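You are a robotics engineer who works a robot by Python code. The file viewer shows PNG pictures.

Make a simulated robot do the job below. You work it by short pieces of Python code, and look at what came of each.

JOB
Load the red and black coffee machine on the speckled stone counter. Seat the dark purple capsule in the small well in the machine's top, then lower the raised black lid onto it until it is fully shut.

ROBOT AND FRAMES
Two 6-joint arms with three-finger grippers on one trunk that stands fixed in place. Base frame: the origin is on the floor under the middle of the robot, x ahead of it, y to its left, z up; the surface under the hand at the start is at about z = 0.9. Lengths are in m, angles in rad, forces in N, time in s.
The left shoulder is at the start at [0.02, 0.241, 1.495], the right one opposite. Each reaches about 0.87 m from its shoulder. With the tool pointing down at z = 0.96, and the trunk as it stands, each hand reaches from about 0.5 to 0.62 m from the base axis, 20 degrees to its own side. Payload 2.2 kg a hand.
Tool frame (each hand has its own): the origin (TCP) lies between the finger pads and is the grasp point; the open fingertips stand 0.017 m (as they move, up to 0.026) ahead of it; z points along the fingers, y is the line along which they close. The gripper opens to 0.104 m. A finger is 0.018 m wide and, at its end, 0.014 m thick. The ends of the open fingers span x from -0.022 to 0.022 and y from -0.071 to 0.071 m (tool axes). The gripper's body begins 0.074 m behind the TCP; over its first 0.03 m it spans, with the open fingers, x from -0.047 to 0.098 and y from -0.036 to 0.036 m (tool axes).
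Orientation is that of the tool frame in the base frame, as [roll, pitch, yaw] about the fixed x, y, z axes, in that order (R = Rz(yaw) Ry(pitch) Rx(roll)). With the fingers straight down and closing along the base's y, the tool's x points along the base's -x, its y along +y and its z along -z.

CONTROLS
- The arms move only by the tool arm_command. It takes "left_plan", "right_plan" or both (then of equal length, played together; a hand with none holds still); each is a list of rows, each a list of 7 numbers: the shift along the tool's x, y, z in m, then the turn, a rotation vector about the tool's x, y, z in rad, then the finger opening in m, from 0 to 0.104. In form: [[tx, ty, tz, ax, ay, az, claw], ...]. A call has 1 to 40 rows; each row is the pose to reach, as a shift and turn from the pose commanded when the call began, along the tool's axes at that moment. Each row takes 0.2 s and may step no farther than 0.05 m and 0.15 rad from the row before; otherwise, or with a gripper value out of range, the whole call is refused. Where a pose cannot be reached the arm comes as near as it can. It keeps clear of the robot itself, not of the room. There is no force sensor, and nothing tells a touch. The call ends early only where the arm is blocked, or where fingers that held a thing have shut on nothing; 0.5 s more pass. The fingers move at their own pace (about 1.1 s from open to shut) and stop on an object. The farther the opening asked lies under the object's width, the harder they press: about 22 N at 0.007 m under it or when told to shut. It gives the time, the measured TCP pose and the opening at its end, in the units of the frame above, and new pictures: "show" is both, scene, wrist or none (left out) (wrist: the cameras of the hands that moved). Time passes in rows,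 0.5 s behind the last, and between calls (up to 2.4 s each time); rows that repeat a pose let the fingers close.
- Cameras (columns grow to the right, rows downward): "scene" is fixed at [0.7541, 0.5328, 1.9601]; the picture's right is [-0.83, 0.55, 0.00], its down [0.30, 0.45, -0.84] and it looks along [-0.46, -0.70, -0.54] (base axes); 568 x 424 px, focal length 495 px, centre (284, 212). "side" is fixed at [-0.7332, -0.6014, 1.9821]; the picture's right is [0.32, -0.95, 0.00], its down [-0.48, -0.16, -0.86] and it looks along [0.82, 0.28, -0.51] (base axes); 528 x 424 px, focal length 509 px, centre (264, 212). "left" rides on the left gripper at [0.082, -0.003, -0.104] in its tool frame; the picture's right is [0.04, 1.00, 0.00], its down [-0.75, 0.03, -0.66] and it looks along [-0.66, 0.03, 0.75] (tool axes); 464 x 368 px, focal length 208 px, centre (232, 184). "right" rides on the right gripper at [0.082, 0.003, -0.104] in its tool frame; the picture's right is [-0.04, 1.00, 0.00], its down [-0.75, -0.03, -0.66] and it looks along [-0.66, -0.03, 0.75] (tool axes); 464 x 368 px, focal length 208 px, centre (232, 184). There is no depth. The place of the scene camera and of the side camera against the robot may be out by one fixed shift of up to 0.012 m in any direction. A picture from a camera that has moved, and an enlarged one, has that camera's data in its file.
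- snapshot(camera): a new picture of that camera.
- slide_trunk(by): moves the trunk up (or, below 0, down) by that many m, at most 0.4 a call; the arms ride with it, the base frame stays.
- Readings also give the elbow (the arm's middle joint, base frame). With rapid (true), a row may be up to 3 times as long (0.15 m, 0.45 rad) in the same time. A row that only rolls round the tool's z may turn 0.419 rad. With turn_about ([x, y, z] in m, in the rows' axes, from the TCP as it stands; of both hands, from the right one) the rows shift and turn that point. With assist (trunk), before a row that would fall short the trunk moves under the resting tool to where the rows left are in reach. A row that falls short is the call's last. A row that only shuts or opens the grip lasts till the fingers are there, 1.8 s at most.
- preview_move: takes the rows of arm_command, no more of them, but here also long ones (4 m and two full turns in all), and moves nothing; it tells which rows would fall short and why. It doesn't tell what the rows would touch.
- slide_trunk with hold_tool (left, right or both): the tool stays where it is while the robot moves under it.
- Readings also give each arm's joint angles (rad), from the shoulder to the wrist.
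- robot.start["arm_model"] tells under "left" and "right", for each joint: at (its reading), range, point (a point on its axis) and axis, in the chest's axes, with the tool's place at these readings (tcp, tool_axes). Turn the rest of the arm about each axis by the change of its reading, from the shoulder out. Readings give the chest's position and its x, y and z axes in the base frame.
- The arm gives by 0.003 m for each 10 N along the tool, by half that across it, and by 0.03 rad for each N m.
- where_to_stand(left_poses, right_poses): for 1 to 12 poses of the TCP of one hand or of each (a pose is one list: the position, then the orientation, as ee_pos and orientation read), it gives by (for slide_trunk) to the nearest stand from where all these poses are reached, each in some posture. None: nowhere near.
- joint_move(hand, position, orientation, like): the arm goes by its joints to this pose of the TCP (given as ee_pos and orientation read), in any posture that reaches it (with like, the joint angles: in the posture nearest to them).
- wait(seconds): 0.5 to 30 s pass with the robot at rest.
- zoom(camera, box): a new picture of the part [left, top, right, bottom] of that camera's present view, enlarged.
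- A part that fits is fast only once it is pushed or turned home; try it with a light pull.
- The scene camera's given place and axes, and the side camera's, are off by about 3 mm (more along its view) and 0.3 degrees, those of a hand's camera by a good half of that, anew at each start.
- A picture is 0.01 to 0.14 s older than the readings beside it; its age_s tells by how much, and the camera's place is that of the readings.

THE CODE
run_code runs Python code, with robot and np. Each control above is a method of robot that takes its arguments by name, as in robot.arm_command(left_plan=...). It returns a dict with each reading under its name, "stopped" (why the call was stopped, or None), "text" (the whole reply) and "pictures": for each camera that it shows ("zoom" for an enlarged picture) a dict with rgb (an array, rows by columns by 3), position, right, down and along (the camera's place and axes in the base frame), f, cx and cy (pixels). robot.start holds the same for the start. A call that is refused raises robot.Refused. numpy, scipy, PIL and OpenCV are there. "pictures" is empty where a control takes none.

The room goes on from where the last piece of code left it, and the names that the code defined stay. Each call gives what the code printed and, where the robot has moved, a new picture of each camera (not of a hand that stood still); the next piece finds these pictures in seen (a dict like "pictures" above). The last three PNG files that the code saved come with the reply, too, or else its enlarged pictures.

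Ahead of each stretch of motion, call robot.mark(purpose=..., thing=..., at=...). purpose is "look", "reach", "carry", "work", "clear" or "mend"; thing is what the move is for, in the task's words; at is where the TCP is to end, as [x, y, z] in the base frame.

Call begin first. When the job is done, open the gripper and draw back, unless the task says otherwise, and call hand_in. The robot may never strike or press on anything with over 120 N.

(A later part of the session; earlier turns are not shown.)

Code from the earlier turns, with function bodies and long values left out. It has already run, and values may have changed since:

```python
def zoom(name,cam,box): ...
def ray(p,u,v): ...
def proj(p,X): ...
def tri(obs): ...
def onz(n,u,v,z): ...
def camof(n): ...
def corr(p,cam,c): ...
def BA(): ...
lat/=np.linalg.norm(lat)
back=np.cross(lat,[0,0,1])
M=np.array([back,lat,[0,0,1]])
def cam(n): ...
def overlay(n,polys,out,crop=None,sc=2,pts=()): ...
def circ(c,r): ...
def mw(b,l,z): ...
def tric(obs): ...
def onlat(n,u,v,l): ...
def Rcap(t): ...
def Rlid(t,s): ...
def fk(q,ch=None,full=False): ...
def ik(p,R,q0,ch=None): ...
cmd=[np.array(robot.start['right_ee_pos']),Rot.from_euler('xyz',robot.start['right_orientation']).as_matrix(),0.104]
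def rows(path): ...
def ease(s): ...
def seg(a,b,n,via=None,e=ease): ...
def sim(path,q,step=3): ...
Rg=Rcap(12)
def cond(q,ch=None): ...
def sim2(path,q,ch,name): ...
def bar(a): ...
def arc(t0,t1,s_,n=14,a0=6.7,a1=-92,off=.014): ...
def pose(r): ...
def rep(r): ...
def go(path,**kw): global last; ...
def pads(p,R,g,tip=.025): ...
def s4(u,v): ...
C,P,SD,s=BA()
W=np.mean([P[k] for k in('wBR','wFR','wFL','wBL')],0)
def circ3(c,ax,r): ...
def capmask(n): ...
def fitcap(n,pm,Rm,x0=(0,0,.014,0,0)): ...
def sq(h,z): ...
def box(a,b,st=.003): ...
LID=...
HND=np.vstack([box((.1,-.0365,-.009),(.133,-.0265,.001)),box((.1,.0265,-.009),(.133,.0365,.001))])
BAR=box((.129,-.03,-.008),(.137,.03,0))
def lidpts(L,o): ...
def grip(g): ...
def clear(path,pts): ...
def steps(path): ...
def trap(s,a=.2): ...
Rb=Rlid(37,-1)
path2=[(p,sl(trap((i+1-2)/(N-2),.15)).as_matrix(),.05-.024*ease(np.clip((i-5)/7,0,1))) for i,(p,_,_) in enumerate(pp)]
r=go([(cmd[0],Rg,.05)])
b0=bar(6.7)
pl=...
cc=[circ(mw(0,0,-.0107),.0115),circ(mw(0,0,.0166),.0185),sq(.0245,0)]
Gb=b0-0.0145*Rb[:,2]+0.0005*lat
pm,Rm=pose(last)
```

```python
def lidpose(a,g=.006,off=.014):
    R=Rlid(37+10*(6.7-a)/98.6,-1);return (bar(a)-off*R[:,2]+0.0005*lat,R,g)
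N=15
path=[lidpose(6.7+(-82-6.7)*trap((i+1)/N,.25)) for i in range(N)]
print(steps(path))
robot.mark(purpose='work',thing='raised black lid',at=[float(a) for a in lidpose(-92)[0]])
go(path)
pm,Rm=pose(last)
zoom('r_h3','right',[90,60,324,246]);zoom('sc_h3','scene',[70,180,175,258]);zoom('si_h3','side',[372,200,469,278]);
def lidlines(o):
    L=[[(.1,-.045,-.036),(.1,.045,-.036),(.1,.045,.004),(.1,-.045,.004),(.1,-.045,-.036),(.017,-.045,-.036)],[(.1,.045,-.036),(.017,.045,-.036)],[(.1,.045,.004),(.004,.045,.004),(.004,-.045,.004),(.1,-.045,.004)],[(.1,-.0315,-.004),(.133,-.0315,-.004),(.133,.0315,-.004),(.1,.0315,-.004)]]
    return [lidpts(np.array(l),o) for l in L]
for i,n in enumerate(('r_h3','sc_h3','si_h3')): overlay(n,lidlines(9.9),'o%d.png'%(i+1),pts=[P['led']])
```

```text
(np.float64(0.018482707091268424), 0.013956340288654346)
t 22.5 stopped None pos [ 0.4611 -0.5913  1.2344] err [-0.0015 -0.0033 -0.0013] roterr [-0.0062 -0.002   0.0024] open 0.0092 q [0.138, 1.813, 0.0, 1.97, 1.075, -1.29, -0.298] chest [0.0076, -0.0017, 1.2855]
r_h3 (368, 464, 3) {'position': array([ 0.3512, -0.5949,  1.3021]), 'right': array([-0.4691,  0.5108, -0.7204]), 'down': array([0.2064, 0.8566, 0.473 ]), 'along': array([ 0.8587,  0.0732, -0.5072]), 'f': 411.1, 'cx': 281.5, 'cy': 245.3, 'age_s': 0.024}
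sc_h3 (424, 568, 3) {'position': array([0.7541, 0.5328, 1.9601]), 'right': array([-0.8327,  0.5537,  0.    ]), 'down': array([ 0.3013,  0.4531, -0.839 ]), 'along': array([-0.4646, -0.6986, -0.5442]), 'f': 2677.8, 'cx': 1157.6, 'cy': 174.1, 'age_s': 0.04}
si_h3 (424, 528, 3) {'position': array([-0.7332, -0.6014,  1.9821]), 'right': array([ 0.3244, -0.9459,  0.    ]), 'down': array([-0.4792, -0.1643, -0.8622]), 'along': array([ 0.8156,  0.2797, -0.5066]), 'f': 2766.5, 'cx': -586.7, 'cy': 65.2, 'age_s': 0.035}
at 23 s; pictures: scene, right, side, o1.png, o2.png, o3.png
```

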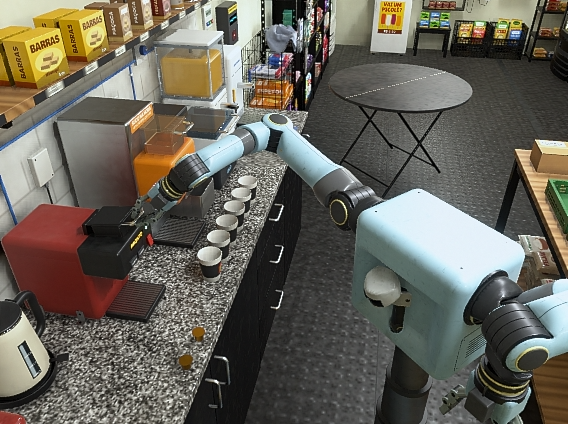

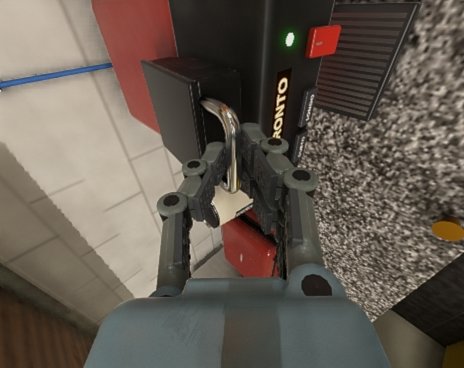

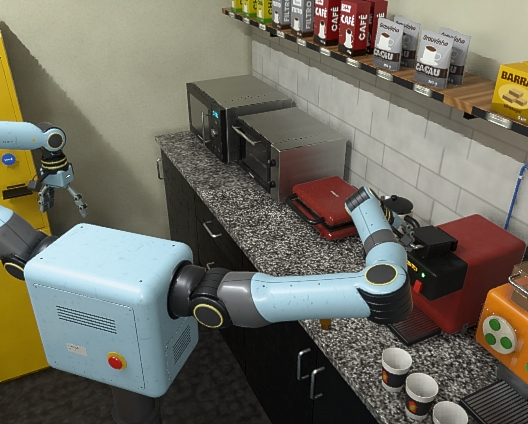

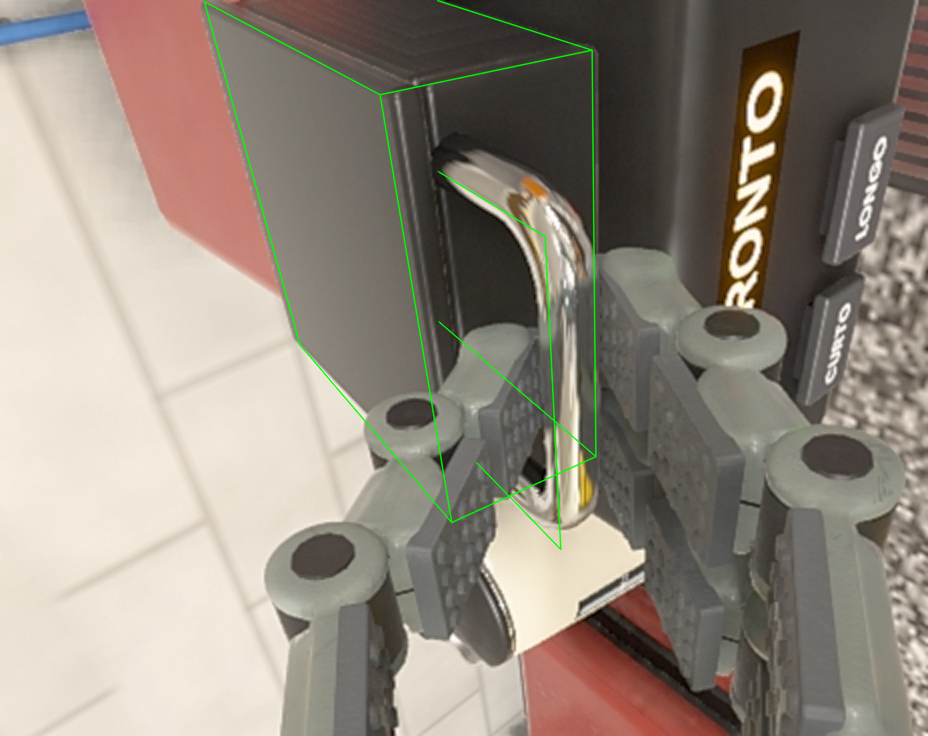

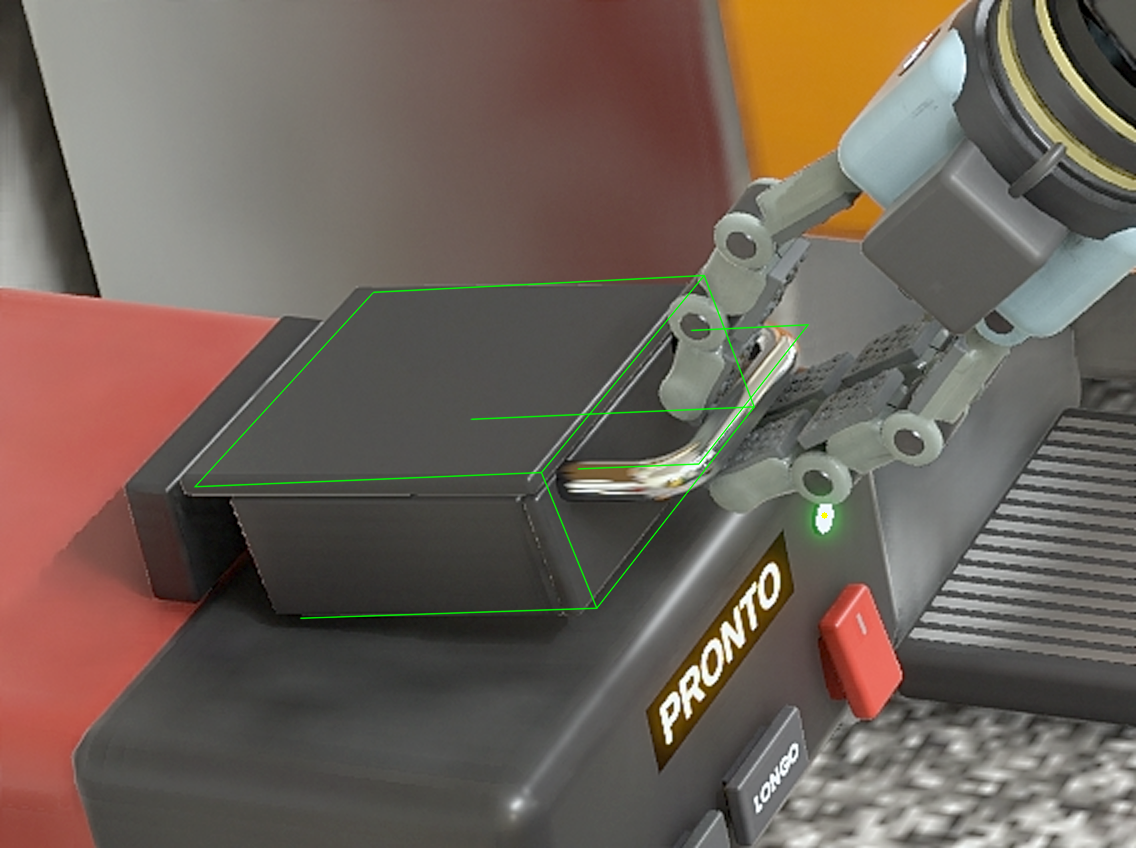

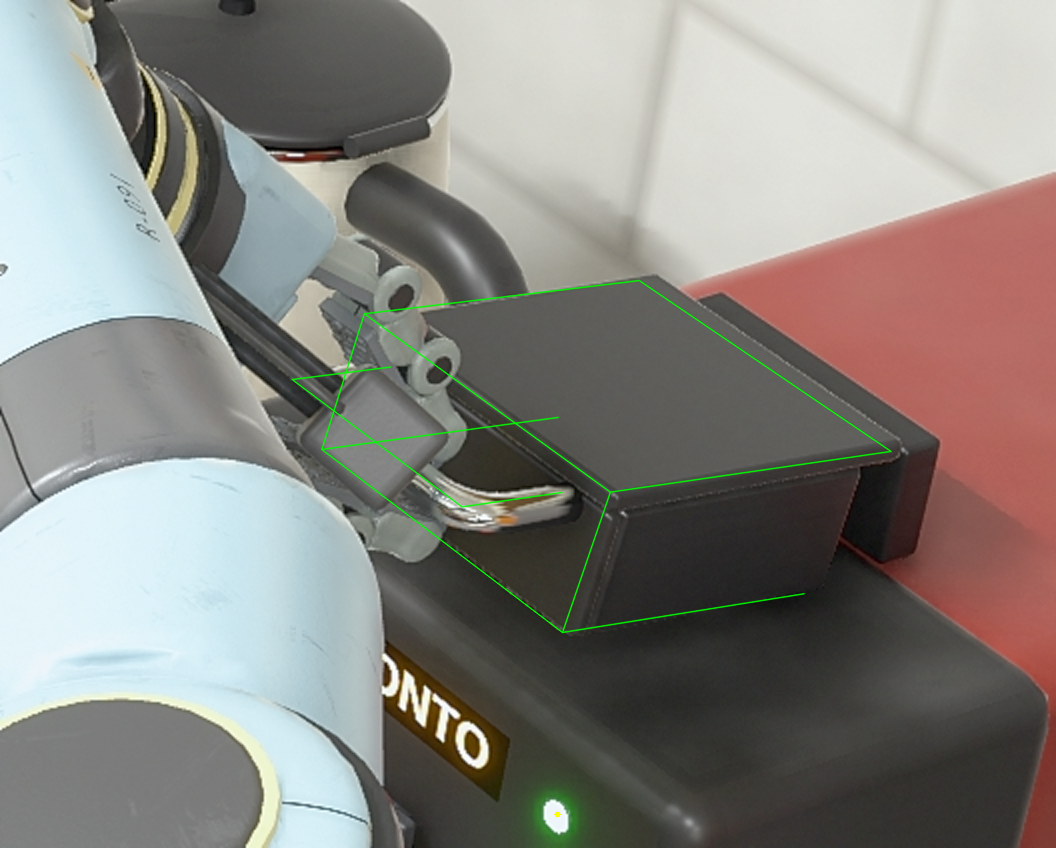

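```python
def ang(a,b): d=b-a;return np.degrees(np.arctan2(d[2],-d[0]))
a1,b1=onlat('sc_h3',190/2,495/2,.045),onlat('sc_h3',530/2,496/2,.045)
a2,b2=onlat('sc_h3',275/2,613/2,.045),onlat('sc_h3',575/2,615/2,.045)
print(a1,b1,ang(a1,b1),a2,b2,ang(a2,b2))
end=lidpose(-93);end=(end[0]+0.0015*back,end[1],end[2])
robot.mark(purpose='work',thing='raised black lid',at=[float(a) for a in end[0]])
go(seg(cmd,end,5))
pm,Rm=pose(last);print(M@(pm+Rm@[0,0,.014]-W))
zoom('r_h4','right',[110,40,344,226]);zoom('sc_h4','scene',[70,190,165,261]);zoom('si_h4','side',[382,205,470,276]);
for i,n in enumerate(('r_h4','sc_h4','si_h4')): overlay(n,[],'o%d.png'%(i+1),pts=[P['led']])
```

```text
[0.0577 0.045  0.0278] [-0.0345  0.045   0.0396] 7.290814654730008 [ 0.0427  0.045  -0.006 ] [-0.0395  0.045   0.0047] 7.407256807080882
t 24.2 stopped None pos [ 0.4619 -0.5901  1.2151] err [-0.0009 -0.002   0.005 ] roterr [-0.0193 -0.0096 -0.0005] open 0.0087 q [0.187, 1.649, 0.0, 2.002, 0.918, -1.388, -0.332] chest [0.0064, 0.0005, 1.2855]
[-0.0714 -0.0016  0.0243]
r_h4 (368, 464, 3) {'position': array([ 0.349 , -0.5914,  1.2818]), 'right': array([-0.4472,  0.4937, -0.7459]), 'down': array([0.1969, 0.8677, 0.4564]), 'along': array([ 0.8725,  0.0572, -0.4853]), 'f': 411.1, 'cx': 241.9, 'cy': 284.9, 'age_s': 0.035}
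sc_h4 (424, 568, 3) {'position': array([0.7541, 0.5328, 1.9601]), 'right': array([-0.8327,  0.5537,  0.    ]), 'down': array([ 0.3013,  0.4531, -0.839 ]), 'along': array([-0.4646, -0.6986, -0.5442]), 'f': 2956.1, 'cx': 1278.3, 'cy': 131.4, 'age_s': 0.051}
si_h4 (424, 528, 3) {'position': array([-0.7332, -0.6014,  1.9821]), 'right': array([ 0.3244, -0.9459,  0.    ]), 'down': array([-0.4792, -0.1643, -0.8622]), 'along': array([ 0.8156,  0.2797, -0.5066]), 'f': 3039.3, 'cx': -703.4, 'cy': 41.8, 'age_s': 0.046}
at 24 s; pictures: scene, right, side, o1.png, o2.png, o3.png
```

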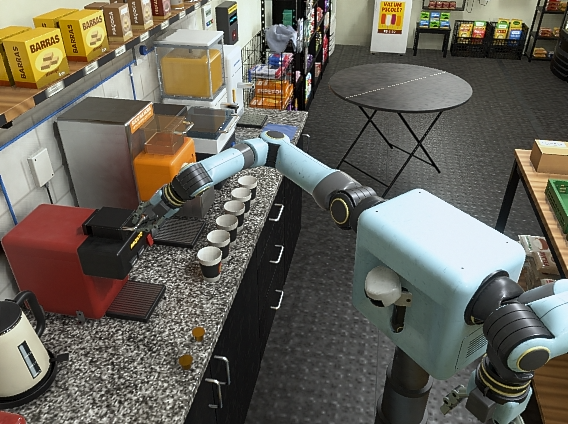

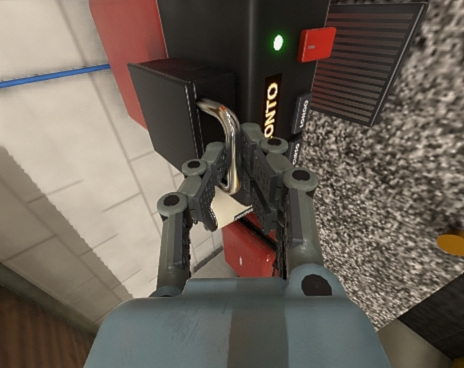

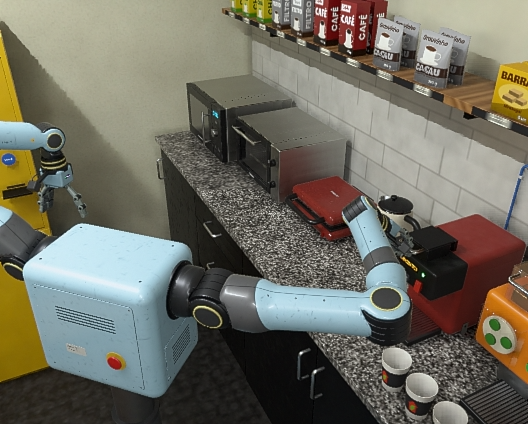

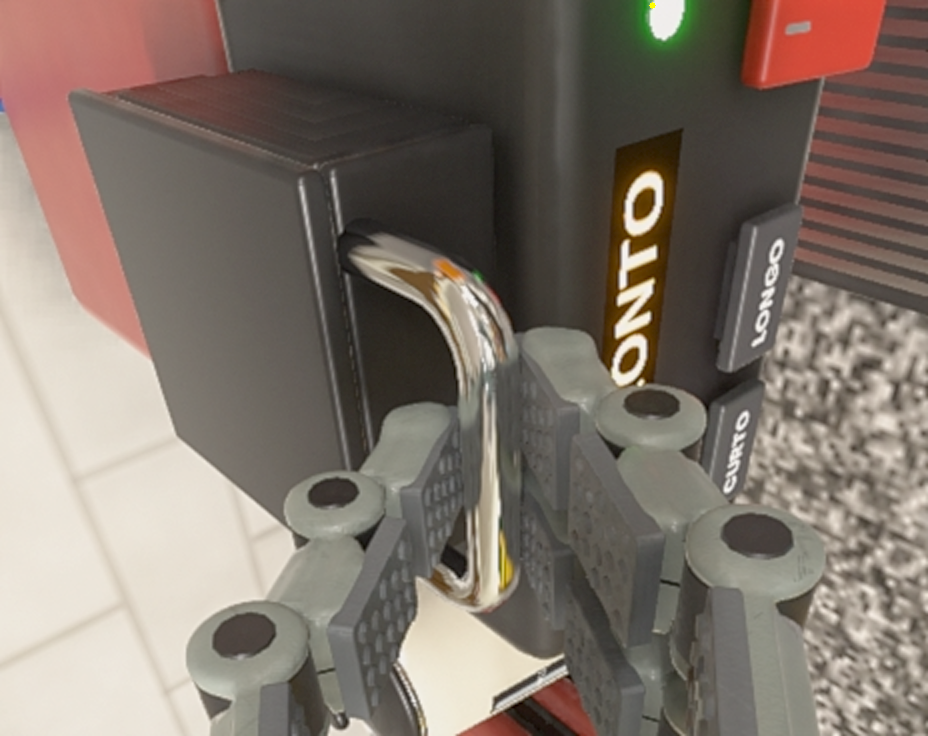

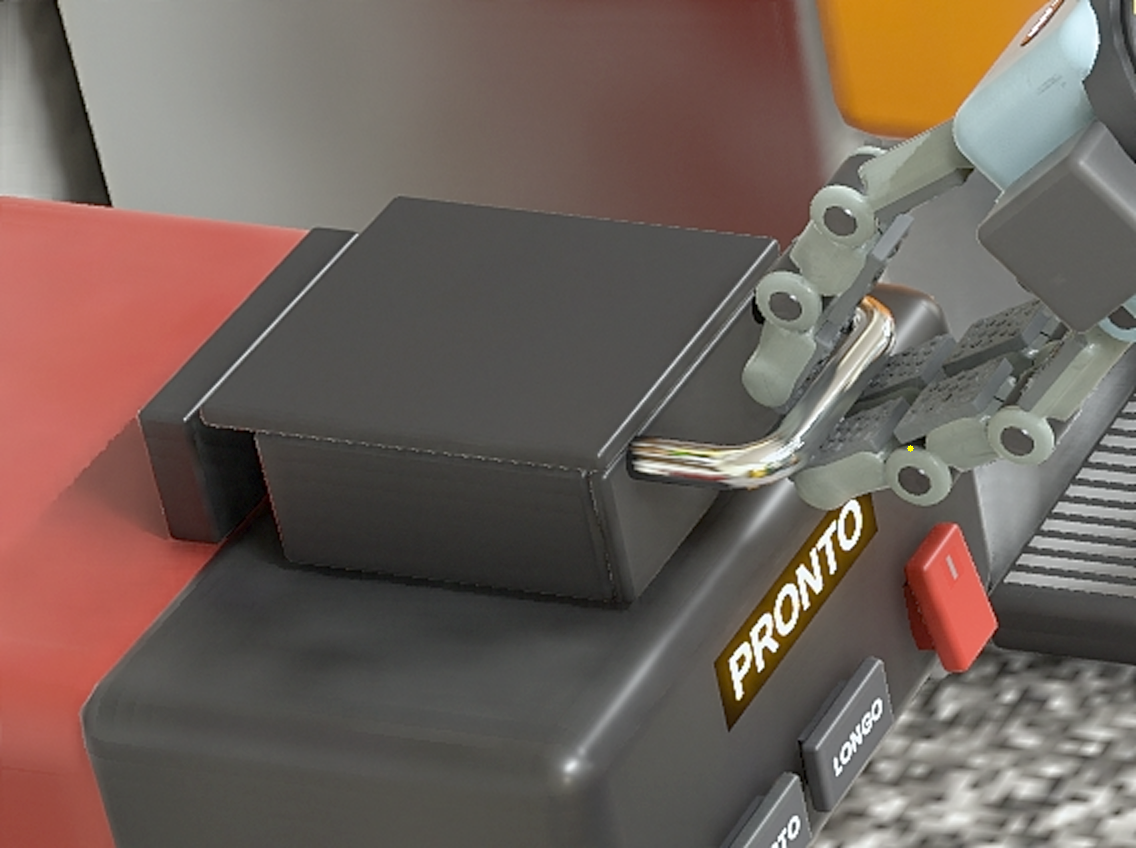

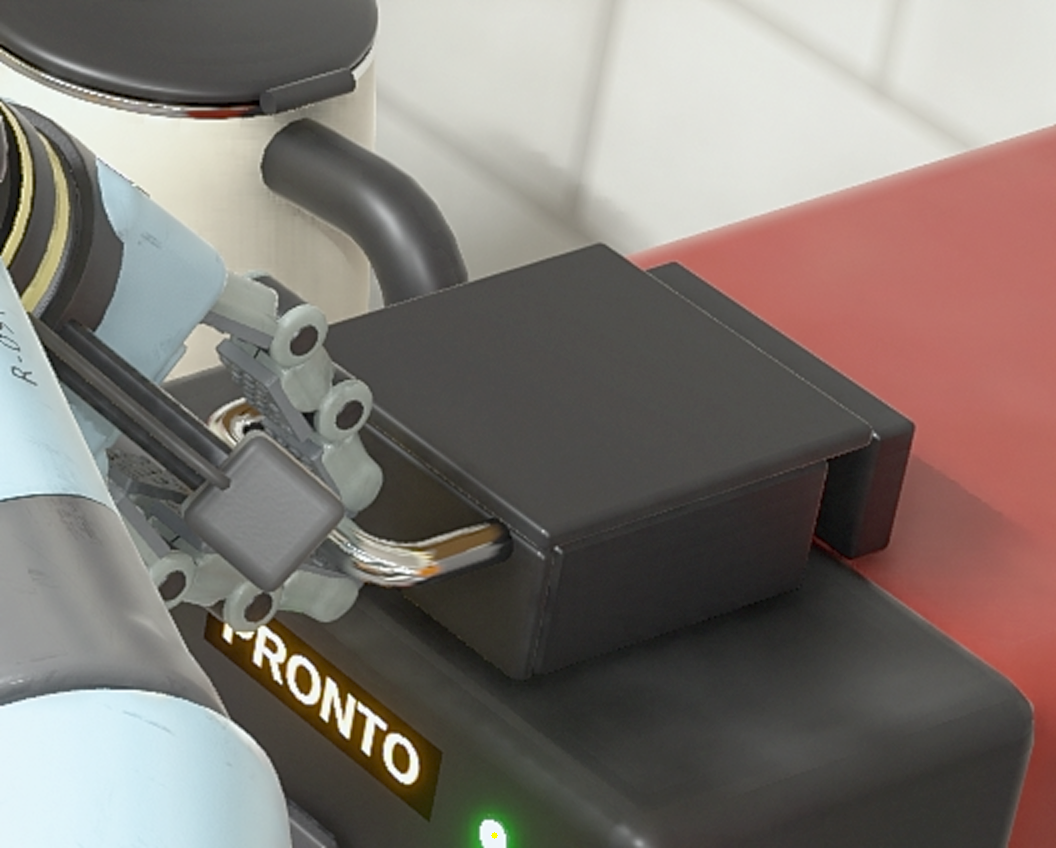

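```python
for n,u,v,l in(('sc_h4',(208,425),(585,469),.045),('sc_h4',(288,562),(610,602),.045),('sc_h4',(402,196),(773,237),-.045),('si_h4',(560,548),(866,445),-.045),('si_h4',(335,324),(598,243),.045)):
    a,b=onlat(n,u[0]/2,u[1]/2,l),onlat(n,v[0]/2,v[1]/2,l)
    if a[0]<b[0]:a,b=b,a
    print(a,b,ang(a,b))
H=np.array([.0605,.028])
rel=(cmd[0]+[0,0,.004],cmd[1],.024)
out=(mw(-.125,0,.135),Rlid(27,-1),.06)
N=9
pp=seg(rel,out,N,[rel[0]-.05*rel[1][:,2]])
path3=[(p,R,.024+.05*ease(np.clip((i-2)/6,0,1))) for i,(p,R,g) in enumerate(pp)]
print(steps([rel]+path3))
print('lid',clear([rel]+path3,lidpts(LID,0)).round(4));print('bar',clear([rel]+path3,lidpts(np.vstack([HND,BAR]),0)).round(4))
print('head',clear([rel]+path3,W+box((-.051,-.085,-.1),(.05,.085,-.0107))@M).round(4))
print(robot.preview_move(right_plan=rows([rel]+path3))['text'])
```

```text
[0.0583 0.045  0.0277] [-0.032   0.045   0.0277] 0.027677913715981193
[ 0.0472  0.045  -0.0085] [-0.0308  0.045  -0.0088] -0.22982378529402944
[ 0.0582 -0.045   0.0316] [-0.0349 -0.045   0.0316] -0.04102951861332406
[ 0.0579 -0.045   0.0277] [-0.0326 -0.045   0.0273] -0.21618246223826929
[0.0597 0.045  0.0311] [-0.0205  0.045   0.0312] 0.04124236601882236
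(np.float64(0.018631169122059164), 0.058261412409018)
lid [0.006  0.0091 0.0174 0.0295 0.044  0.0599 0.076  0.0903 0.1008 0.1049]
bar [0.0058 0.0057 0.0054 0.0132 0.0276 0.0452 0.0635 0.08   0.092  0.0967]
head [0.0266 0.0302 0.0398 0.0538 0.0707 0.0895 0.1084 0.1253 0.1375 0.1423]
every row is in reach
at 24 s; pictures: scene, side
```

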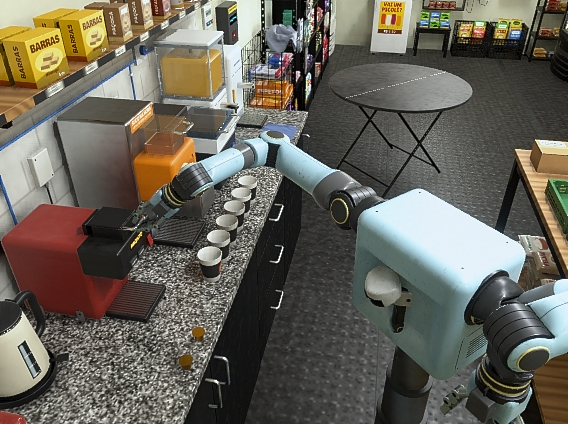

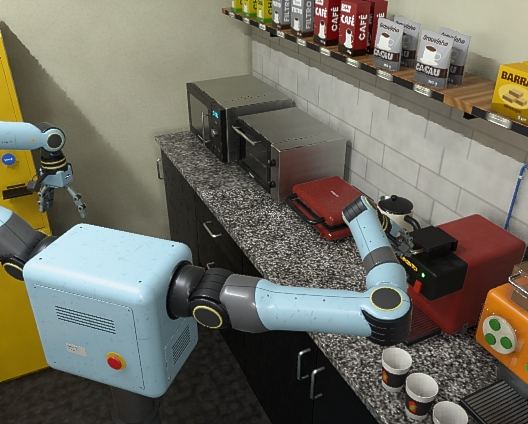

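```python
out=(mw(-.14,0,.16),Rlid(24,-1),.1)
pp=seg(rel,out,10,[rel[0]-.05*rel[1][:,2]])
path3=[(cmd[0],cmd[1],.024)]+[(p,R,.024+.08*ease(np.clip((i-2)/7,0,1))) for i,(p,R,g) in enumerate(pp)]
path3=[(p,R,min(g,.104)) for p,R,g in path3]
print(clear(path3,lidpts(np.vstack([LID,HND,BAR]),0)).round(4))
pv=robot.preview_move(right_plan=rows(path3));print(pv['text'])
if 'fall short' not in pv['text']:
    robot.mark(purpose='clear',thing='black lid',at=[float(a) for a in out[0]])
    go(path3)
    zoom('r_h5','right',[90,40,324,226]);zoom('sc_h5','scene',[70,190,165,261]);zoom('si_h5','side',[382,205,470,276]);
    for i,n in enumerate(('r_h5','sc_h5','si_h5')): overlay(n,[],'o%d.png'%(i+1),pts=[P['led']])
```

```text
[0.0031 0.0056 0.0055 0.0109 0.0247 0.0445 0.067  0.0898 0.1098 0.1241 0.1295]
every row is in reach
t 27.1 stopped None pos [ 0.4197 -0.547   1.3388] err [-0.0018  0.0011 -0.0027] roterr [-0.004   0.0002  0.0004] open 0.1032 q [0.101, 2.314, 0.0, 1.703, 1.981, -1.293, -0.648] chest [0.0078, -0.0011, 1.2827]
r_h5 (368, 464, 3) {'position': array([ 0.329 , -0.5734,  1.4331]), 'right': array([-0.6218,  0.6664, -0.4115]), 'down': array([0.3572, 0.7088, 0.6083]), 'along': array([ 0.6971,  0.2313, -0.6787]), 'f': 411.1, 'cx': 281.5, 'cy': 284.9, 'age_s': 0.025}
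sc_h5 (424, 568, 3) {'position': array([0.7541, 0.5328, 1.9601]), 'right': array([-0.8327,  0.5537,  0.    ]), 'down': array([ 0.3013,  0.4531, -0.839 ]), 'along': array([-0.4646, -0.6986, -0.5442]), 'f': 2956.1, 'cx': 1278.3, 'cy': 131.4, 'age_s': 0.041}
si_h5 (424, 528, 3) {'position': array([-0.7332, -0.6014,  1.9821]), 'right': array([ 0.3244, -0.9459,  0.    ]), 'down': array([-0.4792, -0.1643, -0.8622]), 'along': array([ 0.8156,  0.2797, -0.5066]), 'f': 3039.3, 'cx': -703.4, 'cy': 41.8, 'age_s': 0.036}
at 27 s; pictures: scene, right, side, o1.png, o2.png, o3.png
```

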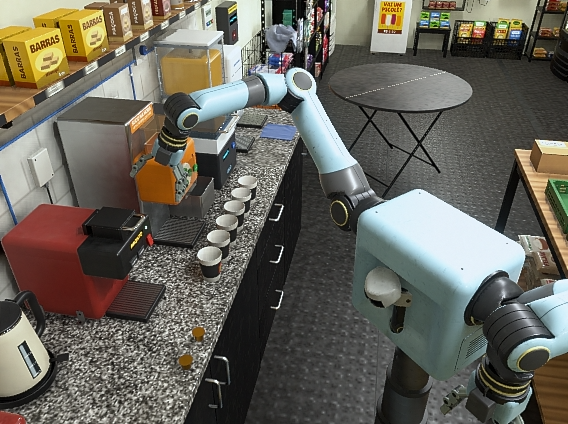

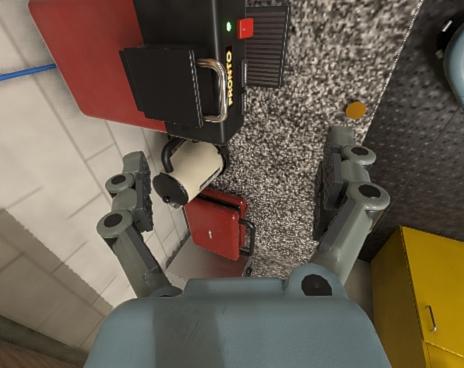

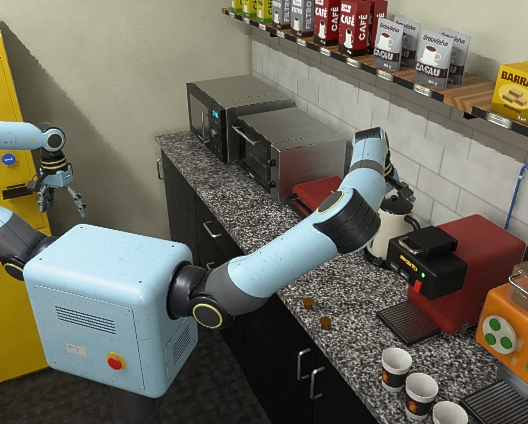

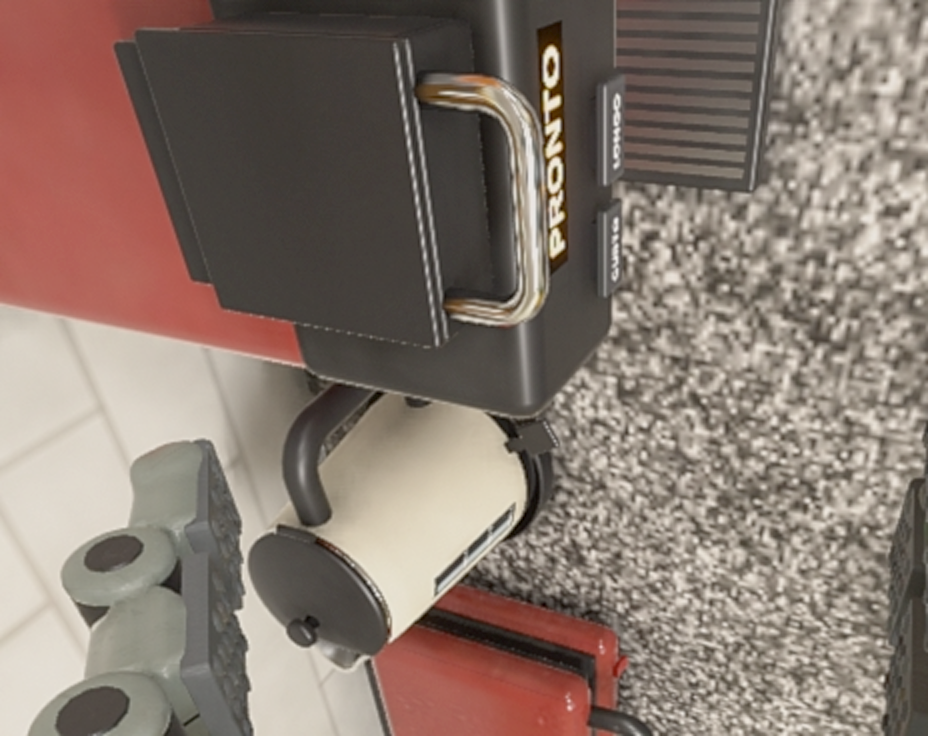

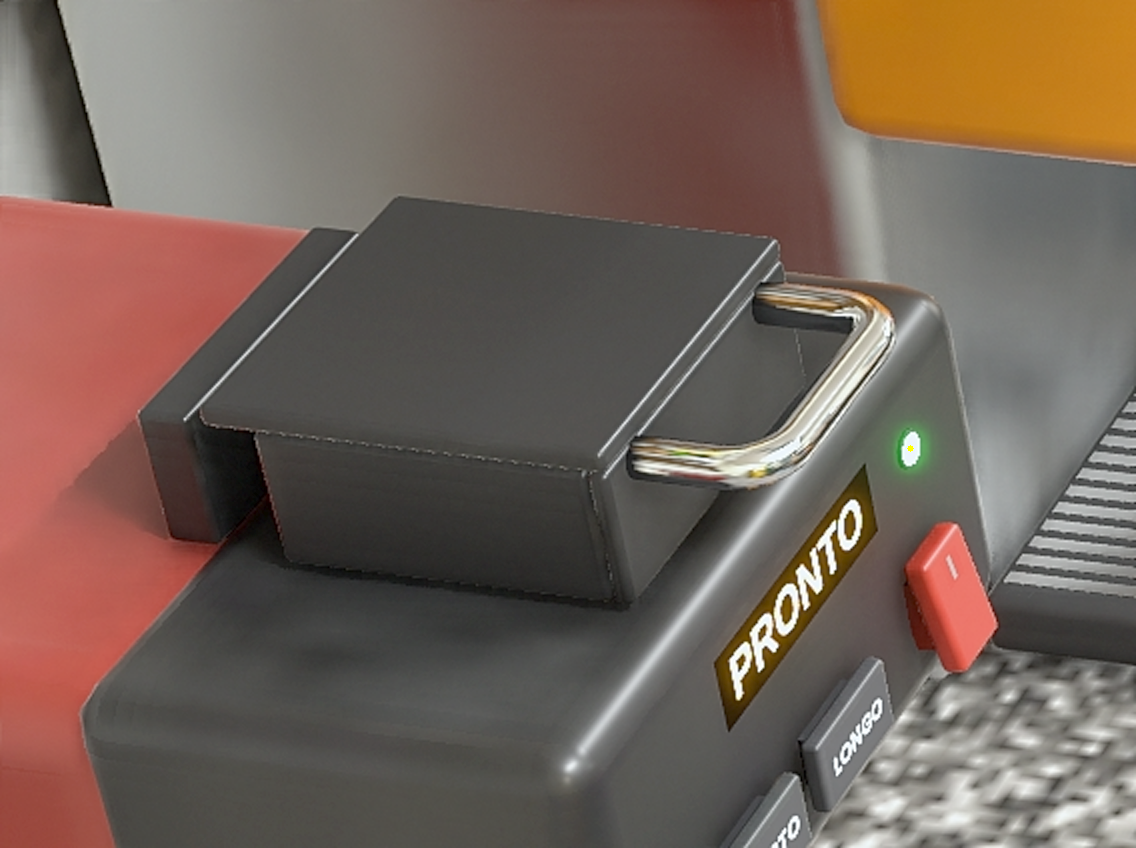

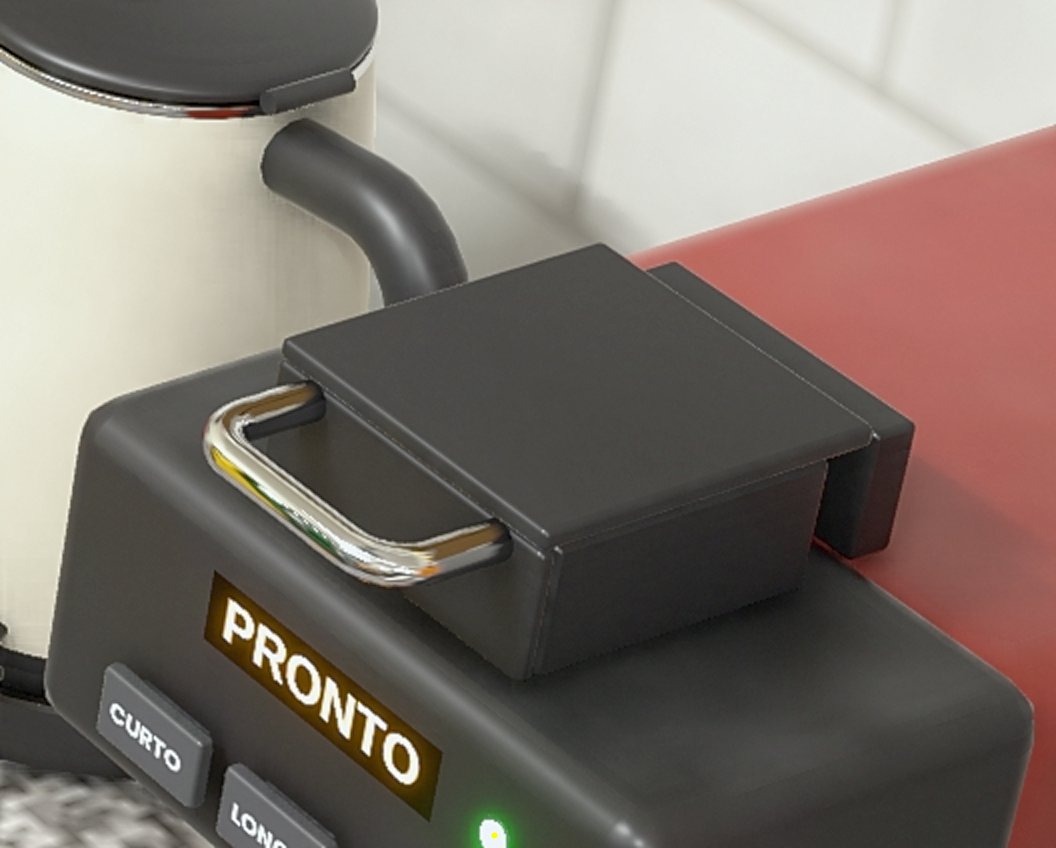

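Request:
hand_in()

```text
Handed in.
```

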